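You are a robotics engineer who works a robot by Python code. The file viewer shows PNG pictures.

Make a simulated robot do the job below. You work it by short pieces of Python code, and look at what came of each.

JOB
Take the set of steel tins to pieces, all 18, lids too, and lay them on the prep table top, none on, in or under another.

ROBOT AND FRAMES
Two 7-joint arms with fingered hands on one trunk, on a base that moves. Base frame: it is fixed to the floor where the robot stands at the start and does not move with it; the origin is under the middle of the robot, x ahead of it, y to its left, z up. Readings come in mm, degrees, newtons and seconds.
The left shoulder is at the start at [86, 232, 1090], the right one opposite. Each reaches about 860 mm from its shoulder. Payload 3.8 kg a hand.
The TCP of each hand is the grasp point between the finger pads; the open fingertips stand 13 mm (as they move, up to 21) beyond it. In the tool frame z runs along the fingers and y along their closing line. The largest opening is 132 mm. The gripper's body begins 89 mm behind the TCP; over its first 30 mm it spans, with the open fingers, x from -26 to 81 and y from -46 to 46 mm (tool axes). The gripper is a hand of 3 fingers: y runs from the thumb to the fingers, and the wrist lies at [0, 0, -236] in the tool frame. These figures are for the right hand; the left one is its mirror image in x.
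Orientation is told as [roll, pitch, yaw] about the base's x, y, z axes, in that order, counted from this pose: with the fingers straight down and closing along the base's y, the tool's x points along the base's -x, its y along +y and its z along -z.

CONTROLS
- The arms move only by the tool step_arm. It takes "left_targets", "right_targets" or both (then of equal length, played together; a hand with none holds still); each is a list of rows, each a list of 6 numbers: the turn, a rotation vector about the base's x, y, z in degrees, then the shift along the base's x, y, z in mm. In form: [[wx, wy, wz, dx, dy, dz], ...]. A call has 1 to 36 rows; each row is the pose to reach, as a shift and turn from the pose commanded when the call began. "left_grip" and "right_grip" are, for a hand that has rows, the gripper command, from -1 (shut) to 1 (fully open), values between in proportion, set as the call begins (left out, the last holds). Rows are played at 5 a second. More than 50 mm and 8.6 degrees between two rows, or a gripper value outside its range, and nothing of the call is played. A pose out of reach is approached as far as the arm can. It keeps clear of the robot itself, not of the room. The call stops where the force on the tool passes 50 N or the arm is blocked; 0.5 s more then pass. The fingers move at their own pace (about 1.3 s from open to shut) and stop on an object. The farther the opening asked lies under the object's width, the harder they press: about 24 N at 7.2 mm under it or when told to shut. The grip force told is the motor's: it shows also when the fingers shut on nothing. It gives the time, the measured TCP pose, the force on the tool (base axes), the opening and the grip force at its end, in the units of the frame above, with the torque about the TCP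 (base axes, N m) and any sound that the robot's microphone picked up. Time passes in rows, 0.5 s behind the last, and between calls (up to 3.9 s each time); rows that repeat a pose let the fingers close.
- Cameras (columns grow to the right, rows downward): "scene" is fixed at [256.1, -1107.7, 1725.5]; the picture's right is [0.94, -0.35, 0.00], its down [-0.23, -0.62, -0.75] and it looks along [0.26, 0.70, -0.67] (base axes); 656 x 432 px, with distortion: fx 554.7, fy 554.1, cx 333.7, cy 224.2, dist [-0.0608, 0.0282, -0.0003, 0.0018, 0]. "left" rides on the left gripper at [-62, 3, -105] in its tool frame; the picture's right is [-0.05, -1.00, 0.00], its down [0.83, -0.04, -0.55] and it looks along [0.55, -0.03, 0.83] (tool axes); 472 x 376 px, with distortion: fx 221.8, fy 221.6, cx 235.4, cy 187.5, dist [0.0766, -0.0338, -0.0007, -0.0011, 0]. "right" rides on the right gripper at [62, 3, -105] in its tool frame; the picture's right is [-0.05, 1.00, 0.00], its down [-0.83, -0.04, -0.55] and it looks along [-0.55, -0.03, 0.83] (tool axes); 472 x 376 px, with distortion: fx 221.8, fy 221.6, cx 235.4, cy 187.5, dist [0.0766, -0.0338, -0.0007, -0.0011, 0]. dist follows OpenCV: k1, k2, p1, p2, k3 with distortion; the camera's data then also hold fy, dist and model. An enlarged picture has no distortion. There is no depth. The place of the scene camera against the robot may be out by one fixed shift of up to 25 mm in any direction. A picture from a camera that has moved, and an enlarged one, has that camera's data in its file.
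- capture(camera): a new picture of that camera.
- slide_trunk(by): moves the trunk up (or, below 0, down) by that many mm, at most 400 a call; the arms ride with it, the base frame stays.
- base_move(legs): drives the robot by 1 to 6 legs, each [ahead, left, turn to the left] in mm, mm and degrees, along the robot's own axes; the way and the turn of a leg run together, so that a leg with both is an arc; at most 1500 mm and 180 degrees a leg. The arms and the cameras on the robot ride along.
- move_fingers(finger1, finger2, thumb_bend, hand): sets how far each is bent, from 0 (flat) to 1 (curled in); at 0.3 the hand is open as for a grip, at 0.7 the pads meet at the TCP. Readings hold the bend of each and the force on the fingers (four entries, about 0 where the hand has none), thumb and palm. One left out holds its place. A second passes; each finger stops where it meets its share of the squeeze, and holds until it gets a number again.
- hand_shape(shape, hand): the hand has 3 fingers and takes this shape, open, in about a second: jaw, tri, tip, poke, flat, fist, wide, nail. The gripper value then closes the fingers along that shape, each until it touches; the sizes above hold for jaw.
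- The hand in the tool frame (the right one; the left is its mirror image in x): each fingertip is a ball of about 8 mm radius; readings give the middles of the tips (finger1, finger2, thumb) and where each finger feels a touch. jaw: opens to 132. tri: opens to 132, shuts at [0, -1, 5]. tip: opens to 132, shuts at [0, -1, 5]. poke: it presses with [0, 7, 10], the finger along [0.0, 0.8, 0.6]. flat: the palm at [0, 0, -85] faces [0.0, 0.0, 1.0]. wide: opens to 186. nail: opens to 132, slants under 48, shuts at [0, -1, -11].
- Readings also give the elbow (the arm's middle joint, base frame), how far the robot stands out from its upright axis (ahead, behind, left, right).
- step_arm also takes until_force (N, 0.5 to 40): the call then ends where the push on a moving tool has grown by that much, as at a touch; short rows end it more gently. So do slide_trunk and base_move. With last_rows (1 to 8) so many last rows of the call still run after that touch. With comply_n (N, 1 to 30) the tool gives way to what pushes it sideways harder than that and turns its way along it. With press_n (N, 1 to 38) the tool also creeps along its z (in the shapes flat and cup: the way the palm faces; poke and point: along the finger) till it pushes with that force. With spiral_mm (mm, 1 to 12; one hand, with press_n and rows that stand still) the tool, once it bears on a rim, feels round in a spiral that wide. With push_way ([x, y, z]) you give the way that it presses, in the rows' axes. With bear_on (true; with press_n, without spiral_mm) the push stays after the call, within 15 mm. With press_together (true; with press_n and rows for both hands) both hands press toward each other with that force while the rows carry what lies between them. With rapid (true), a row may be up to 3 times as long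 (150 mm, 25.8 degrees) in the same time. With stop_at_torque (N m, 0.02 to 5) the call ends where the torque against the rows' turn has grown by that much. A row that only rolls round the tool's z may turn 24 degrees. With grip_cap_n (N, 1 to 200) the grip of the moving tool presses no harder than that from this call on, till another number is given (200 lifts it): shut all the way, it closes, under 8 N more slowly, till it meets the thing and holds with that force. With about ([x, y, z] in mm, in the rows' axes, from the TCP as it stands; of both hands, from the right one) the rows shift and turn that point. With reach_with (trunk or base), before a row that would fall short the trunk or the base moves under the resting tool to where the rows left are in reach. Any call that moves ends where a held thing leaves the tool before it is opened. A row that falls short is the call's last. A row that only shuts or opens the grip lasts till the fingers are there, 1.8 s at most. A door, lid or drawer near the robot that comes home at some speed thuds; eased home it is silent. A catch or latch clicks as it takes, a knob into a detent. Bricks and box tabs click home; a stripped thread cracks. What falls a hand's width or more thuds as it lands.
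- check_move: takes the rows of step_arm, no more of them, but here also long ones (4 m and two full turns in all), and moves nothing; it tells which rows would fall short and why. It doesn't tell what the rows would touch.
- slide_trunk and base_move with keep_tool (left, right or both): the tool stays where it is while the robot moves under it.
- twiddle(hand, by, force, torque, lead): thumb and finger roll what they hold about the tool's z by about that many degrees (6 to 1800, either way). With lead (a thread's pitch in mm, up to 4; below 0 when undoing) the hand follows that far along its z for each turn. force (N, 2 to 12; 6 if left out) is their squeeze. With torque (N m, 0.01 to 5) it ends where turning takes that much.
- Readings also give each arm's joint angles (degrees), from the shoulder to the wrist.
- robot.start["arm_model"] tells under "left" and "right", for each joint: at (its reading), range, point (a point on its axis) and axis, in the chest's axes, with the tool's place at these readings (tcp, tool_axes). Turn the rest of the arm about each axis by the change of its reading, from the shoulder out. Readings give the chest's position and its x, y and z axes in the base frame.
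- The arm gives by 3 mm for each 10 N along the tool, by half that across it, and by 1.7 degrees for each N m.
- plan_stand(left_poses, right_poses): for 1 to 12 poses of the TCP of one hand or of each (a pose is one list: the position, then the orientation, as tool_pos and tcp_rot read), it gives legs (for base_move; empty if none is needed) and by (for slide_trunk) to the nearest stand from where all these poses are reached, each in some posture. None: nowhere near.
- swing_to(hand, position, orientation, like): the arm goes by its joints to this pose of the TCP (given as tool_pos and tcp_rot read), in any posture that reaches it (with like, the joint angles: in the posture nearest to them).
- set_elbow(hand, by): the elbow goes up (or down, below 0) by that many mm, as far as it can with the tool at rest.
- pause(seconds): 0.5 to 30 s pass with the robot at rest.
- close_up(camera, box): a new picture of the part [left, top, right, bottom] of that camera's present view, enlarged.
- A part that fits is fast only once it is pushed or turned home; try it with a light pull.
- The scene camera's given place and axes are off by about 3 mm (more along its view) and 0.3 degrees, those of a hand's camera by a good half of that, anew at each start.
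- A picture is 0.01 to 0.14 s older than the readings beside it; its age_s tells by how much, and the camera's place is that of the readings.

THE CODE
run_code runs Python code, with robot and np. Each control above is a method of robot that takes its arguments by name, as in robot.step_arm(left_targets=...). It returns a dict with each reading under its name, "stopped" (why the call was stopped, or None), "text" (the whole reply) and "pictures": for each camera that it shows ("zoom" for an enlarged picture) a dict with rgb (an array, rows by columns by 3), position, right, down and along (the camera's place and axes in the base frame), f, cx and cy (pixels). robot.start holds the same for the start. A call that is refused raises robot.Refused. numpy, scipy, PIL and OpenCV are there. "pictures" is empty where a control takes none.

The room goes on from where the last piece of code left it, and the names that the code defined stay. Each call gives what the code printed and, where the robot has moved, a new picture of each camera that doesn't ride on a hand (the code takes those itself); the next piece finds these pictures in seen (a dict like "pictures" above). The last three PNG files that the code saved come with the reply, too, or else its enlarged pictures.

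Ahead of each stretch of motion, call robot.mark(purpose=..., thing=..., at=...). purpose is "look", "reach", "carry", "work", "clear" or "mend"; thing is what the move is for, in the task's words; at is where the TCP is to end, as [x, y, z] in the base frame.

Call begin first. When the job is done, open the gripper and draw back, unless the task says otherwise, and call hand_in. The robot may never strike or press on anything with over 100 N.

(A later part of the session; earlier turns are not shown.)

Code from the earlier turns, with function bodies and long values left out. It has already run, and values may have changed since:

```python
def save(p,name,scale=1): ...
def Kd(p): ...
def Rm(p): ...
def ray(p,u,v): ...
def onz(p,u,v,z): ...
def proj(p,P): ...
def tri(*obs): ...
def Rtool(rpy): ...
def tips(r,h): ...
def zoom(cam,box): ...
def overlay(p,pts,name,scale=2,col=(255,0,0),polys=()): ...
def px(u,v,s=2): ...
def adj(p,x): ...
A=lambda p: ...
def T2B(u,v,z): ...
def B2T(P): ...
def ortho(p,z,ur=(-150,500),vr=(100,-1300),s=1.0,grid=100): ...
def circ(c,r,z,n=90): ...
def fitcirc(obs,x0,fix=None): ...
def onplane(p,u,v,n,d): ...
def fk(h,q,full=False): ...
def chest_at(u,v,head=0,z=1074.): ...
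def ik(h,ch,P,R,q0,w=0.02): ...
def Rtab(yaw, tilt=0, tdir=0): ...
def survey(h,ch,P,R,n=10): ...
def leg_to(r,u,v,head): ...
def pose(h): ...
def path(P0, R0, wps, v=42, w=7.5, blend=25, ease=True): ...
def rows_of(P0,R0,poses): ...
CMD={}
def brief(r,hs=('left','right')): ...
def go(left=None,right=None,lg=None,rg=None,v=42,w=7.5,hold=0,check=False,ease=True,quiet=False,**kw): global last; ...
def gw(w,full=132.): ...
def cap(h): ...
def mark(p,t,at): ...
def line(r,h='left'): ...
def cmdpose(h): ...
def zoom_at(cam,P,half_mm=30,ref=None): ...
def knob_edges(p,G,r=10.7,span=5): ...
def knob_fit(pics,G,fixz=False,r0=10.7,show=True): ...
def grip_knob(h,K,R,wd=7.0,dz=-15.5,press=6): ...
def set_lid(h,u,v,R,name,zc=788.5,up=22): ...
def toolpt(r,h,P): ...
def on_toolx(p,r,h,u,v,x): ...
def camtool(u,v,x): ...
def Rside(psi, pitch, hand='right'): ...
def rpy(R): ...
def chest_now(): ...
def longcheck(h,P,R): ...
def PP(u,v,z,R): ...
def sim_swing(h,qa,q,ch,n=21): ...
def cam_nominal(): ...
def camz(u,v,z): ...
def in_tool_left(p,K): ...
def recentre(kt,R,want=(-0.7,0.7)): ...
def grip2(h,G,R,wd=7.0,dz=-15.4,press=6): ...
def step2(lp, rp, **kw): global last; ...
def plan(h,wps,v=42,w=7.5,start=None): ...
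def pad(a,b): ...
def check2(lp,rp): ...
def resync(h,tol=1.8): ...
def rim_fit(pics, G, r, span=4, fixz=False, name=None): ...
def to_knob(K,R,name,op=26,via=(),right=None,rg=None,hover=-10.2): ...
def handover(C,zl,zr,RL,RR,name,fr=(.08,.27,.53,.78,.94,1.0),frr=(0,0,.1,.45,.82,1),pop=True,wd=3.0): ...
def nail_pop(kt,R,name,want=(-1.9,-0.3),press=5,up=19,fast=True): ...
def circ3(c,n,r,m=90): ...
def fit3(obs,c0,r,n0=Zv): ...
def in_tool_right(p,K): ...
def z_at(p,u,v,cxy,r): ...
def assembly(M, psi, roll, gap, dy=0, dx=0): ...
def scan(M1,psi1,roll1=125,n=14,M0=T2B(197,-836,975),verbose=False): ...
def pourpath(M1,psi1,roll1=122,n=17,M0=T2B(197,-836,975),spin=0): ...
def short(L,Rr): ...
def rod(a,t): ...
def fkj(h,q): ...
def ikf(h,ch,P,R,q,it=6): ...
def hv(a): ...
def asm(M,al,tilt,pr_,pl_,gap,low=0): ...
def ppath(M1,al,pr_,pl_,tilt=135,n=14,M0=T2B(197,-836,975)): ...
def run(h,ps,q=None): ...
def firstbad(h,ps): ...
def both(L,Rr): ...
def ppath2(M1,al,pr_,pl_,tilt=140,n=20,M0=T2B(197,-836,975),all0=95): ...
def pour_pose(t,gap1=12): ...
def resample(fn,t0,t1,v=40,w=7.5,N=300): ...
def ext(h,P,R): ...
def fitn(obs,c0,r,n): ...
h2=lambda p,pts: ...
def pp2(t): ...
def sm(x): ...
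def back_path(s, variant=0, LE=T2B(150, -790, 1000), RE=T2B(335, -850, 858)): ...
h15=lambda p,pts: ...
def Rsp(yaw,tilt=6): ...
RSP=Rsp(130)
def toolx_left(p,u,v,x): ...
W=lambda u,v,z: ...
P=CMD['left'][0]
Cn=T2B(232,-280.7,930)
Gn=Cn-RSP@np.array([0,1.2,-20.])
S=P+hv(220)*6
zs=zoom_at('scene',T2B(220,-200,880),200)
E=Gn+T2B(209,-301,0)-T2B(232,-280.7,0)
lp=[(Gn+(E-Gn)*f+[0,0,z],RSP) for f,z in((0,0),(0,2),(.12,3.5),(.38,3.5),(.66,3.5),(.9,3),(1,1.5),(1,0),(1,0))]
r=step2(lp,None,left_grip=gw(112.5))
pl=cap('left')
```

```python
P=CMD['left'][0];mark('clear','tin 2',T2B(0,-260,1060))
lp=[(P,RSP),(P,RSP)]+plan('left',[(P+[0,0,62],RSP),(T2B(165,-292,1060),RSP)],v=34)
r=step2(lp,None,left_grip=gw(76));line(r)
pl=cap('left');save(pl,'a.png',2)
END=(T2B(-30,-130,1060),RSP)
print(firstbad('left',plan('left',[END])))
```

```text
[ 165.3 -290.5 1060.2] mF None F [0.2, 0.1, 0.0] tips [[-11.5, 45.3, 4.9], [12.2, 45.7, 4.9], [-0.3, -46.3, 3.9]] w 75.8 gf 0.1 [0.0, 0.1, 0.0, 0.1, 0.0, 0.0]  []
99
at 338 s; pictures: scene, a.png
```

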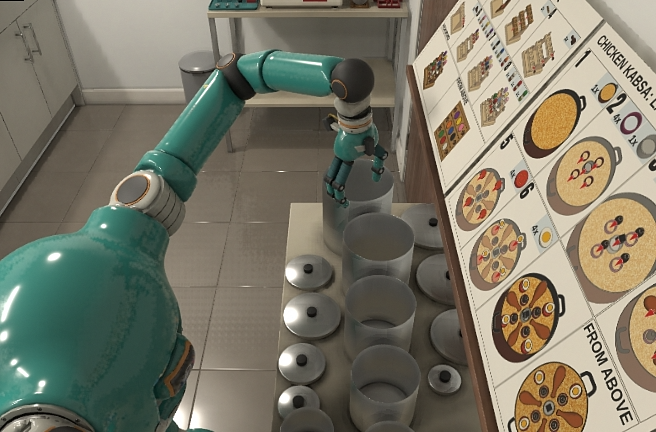

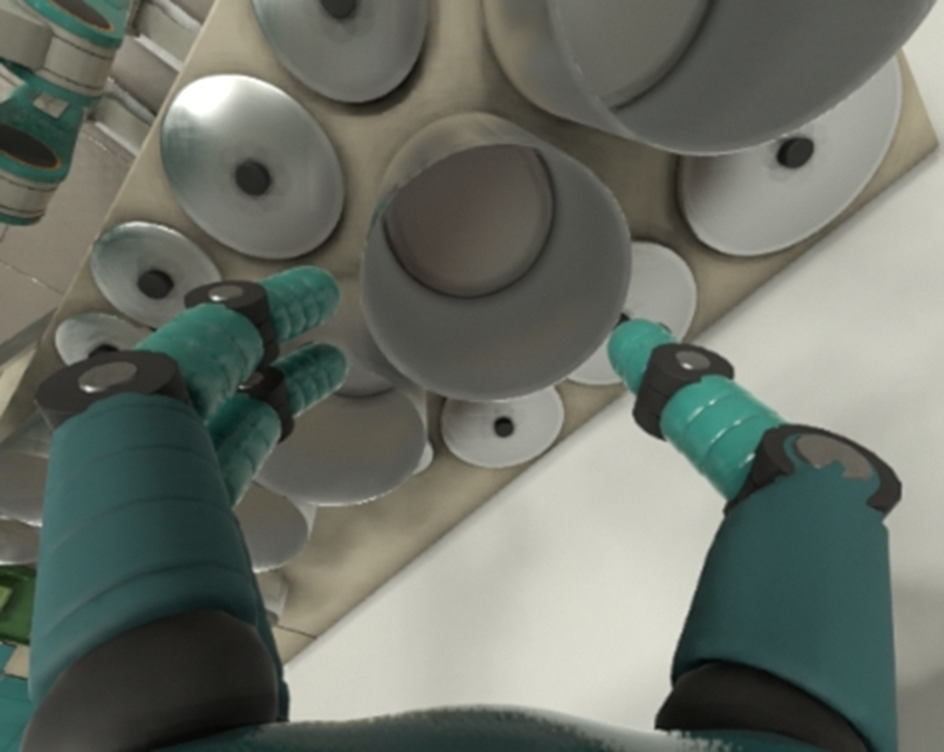

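```python
ER=(T2B(20,-1085,975),CMD['right'][1]);mark('clear','the tins and lids',END[0])
lp=plan('left',[END],v=40);rp=plan('right',[ER],v=16);n=max(len(lp),len(rp));lp+=[lp[-1]]*(n-len(lp));rp+=[rp[-1]]*(n-len(rp))
ok=both(lp,rp);print(ok)
if ok=='OK':
    r=step2(lp,rp,left_grip=1.0,right_grip=1.0);line(r);line(r,'right')
pl=cap('left');pr=cap('right');ps=A(cap('scene'))
PCS={'T1':(170,-130,81.5,959.5),'T2':(208,-301,73.7,940),'T3':(203,-461,66,923),'T4':(205,-604,58,906),'T5':(207,-735,50,888),'T6':(72,-692,41.5,870),'T7':(68,-805,34.5,852),'T8':(335,-850,28.3,832),'T9':(196,-850,21.5,812),
'L1':(370,-100,84,788),'L2':(379,-275,76.5,788),'L3':(385,-437,68.5,788),'L4':(69,-383,61,788),'L5':(58,-255,53,788),'L6':(55,-505,44.5,788),'L7':(52,-597,37.5,788),'L8':(332,-546,31,788),'L9':(80,-884,24,788)}
polys=[circ(T2B(u,v,0),r_,z) for u,v,r_,z in PCS.values()]
zs=zoom('scene',[250,140,560,344]);zs=A(zoom('scene',[190,150,620,432]))
overlay(zs,[],'a.png',scale=2,polys=[p for k,p in zip(PCS,polys) if PCS[k][1]>-740]);overlay(pr,[],'b.png',scale=2,polys=[p for k,p in zip(PCS,polys) if PCS[k][1]<-590]);save(pl,'c.png',2)
ks=list(PCS);g=sorted((round(np.hypot(PCS[a][0]-PCS[b][0],PCS[a][1]-PCS[b][1])-PCS[a][2]-PCS[b][2],1),a,b) for i,a in enumerate(ks) for b in ks[i+1:]);print(g[:8])
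```

```text
OK
[ -29.6 -129.2 1060.4] mF None F [0.5, 0.4, -0.8] tips [[-12.1, 73.9, 5.4], [11.9, 73.8, 5.0], [-0.8, -75.9, 3.5]] w 131.8 gf 0.0 [0.1, 0.0, 0.0, 0.1, 0.0, 0.1]  []
[   21.8 -1082.4   974. ] mF None F [-0.3, -0.6, -1.0] tips [[11.6, 101.9, -12.9], [-12.2, 100.9, -11.8], [-0.3, -102.4, -16.0]] w 185.0 gf 0.0 [0.0, 0.0, 0.0, 0.0, 0.0, 0.0]  []
[(np.float64(10.0), 'L6', 'L7'), (np.float64(14.5), 'L4', 'L5'), (np.float64(14.7), 'L1', 'L2'), (np.float64(17.1), 'L2', 'L3'), (np.float64(17.3), 'L4', 'L6'), (np.float64(18.1), 'T6', 'L7'), (np.float64(19.0), 'T3', 'T4'), (np.float64(20.0), 'T1', 'T2')]
at 340 s; pictures: scene, a.png, b.png, c.png
```

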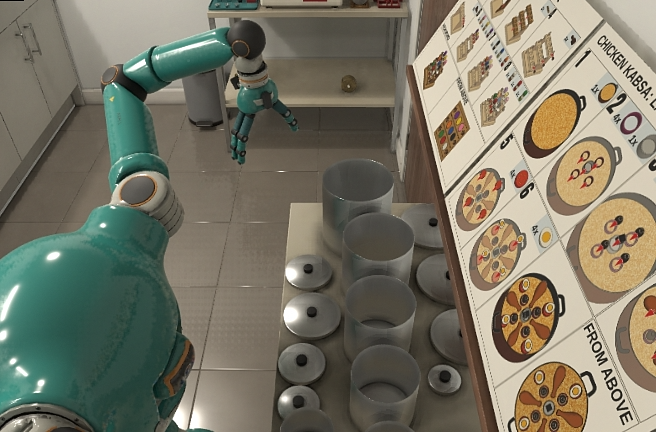

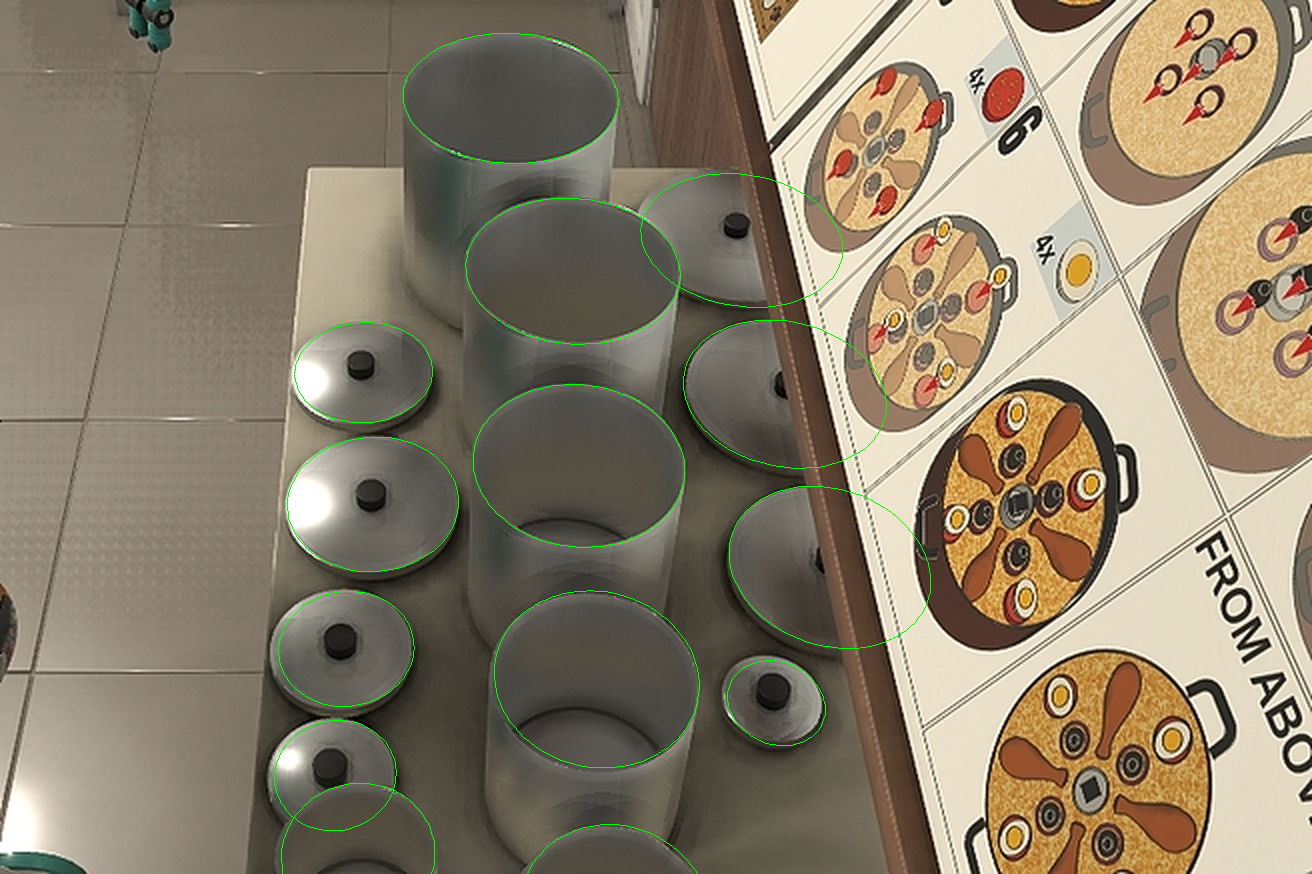

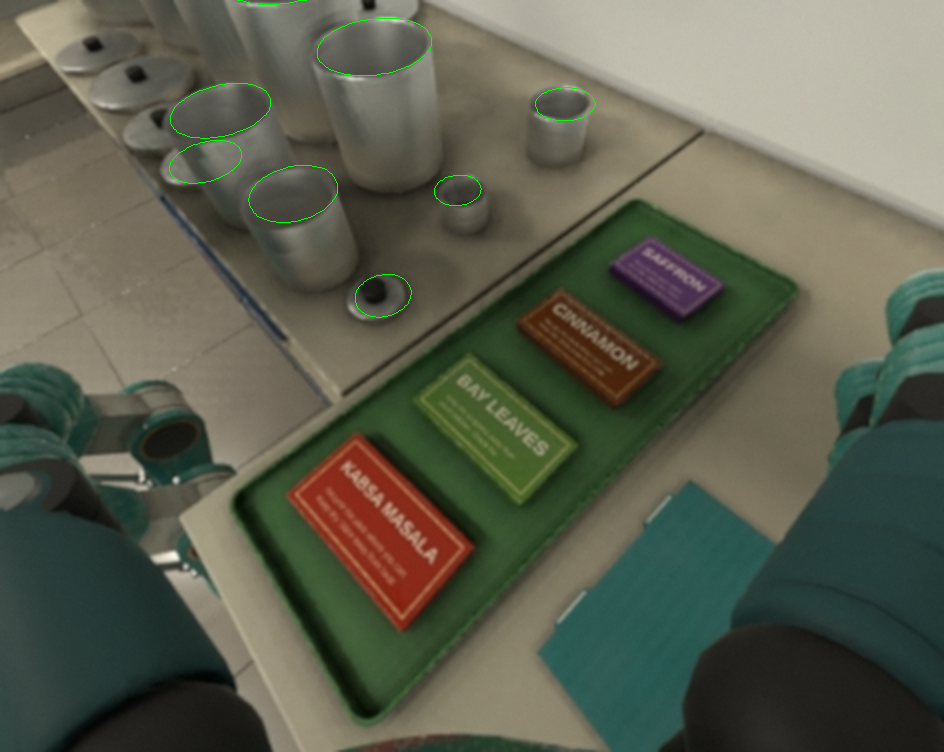

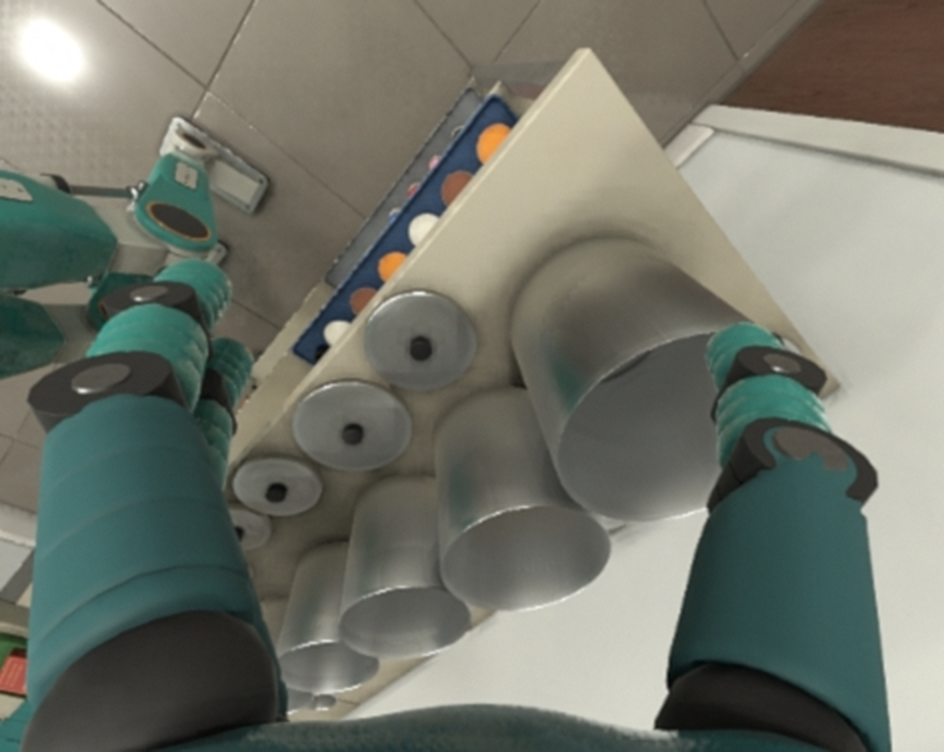

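```python
save(zoom_at('scene',T2B(55,-550,785),70),'a.png',1.5);save(zoom_at('left',T2B(55,-550,785),80),'b.png',2)
```

```text
at 340 s; pictures: a.png, b.png
```

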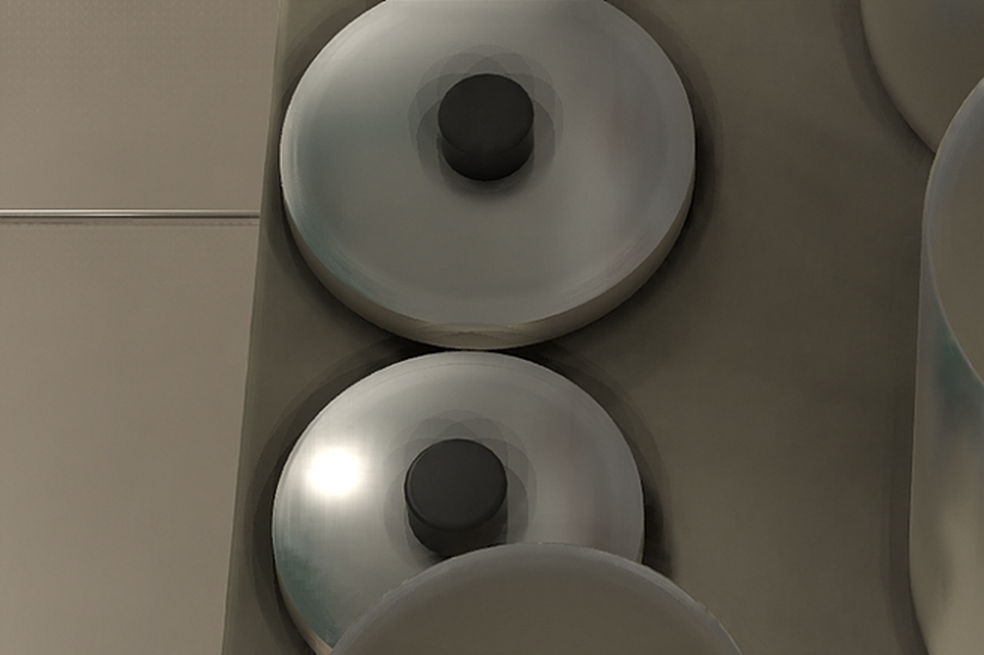

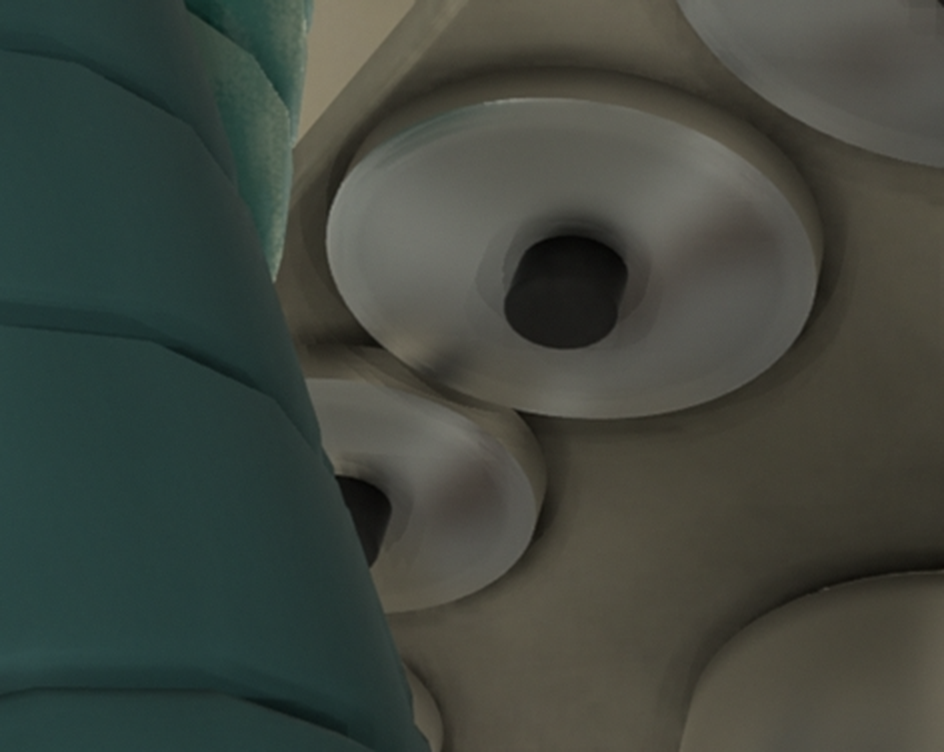

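Request:
hand_in()

```text
Handed in.
```

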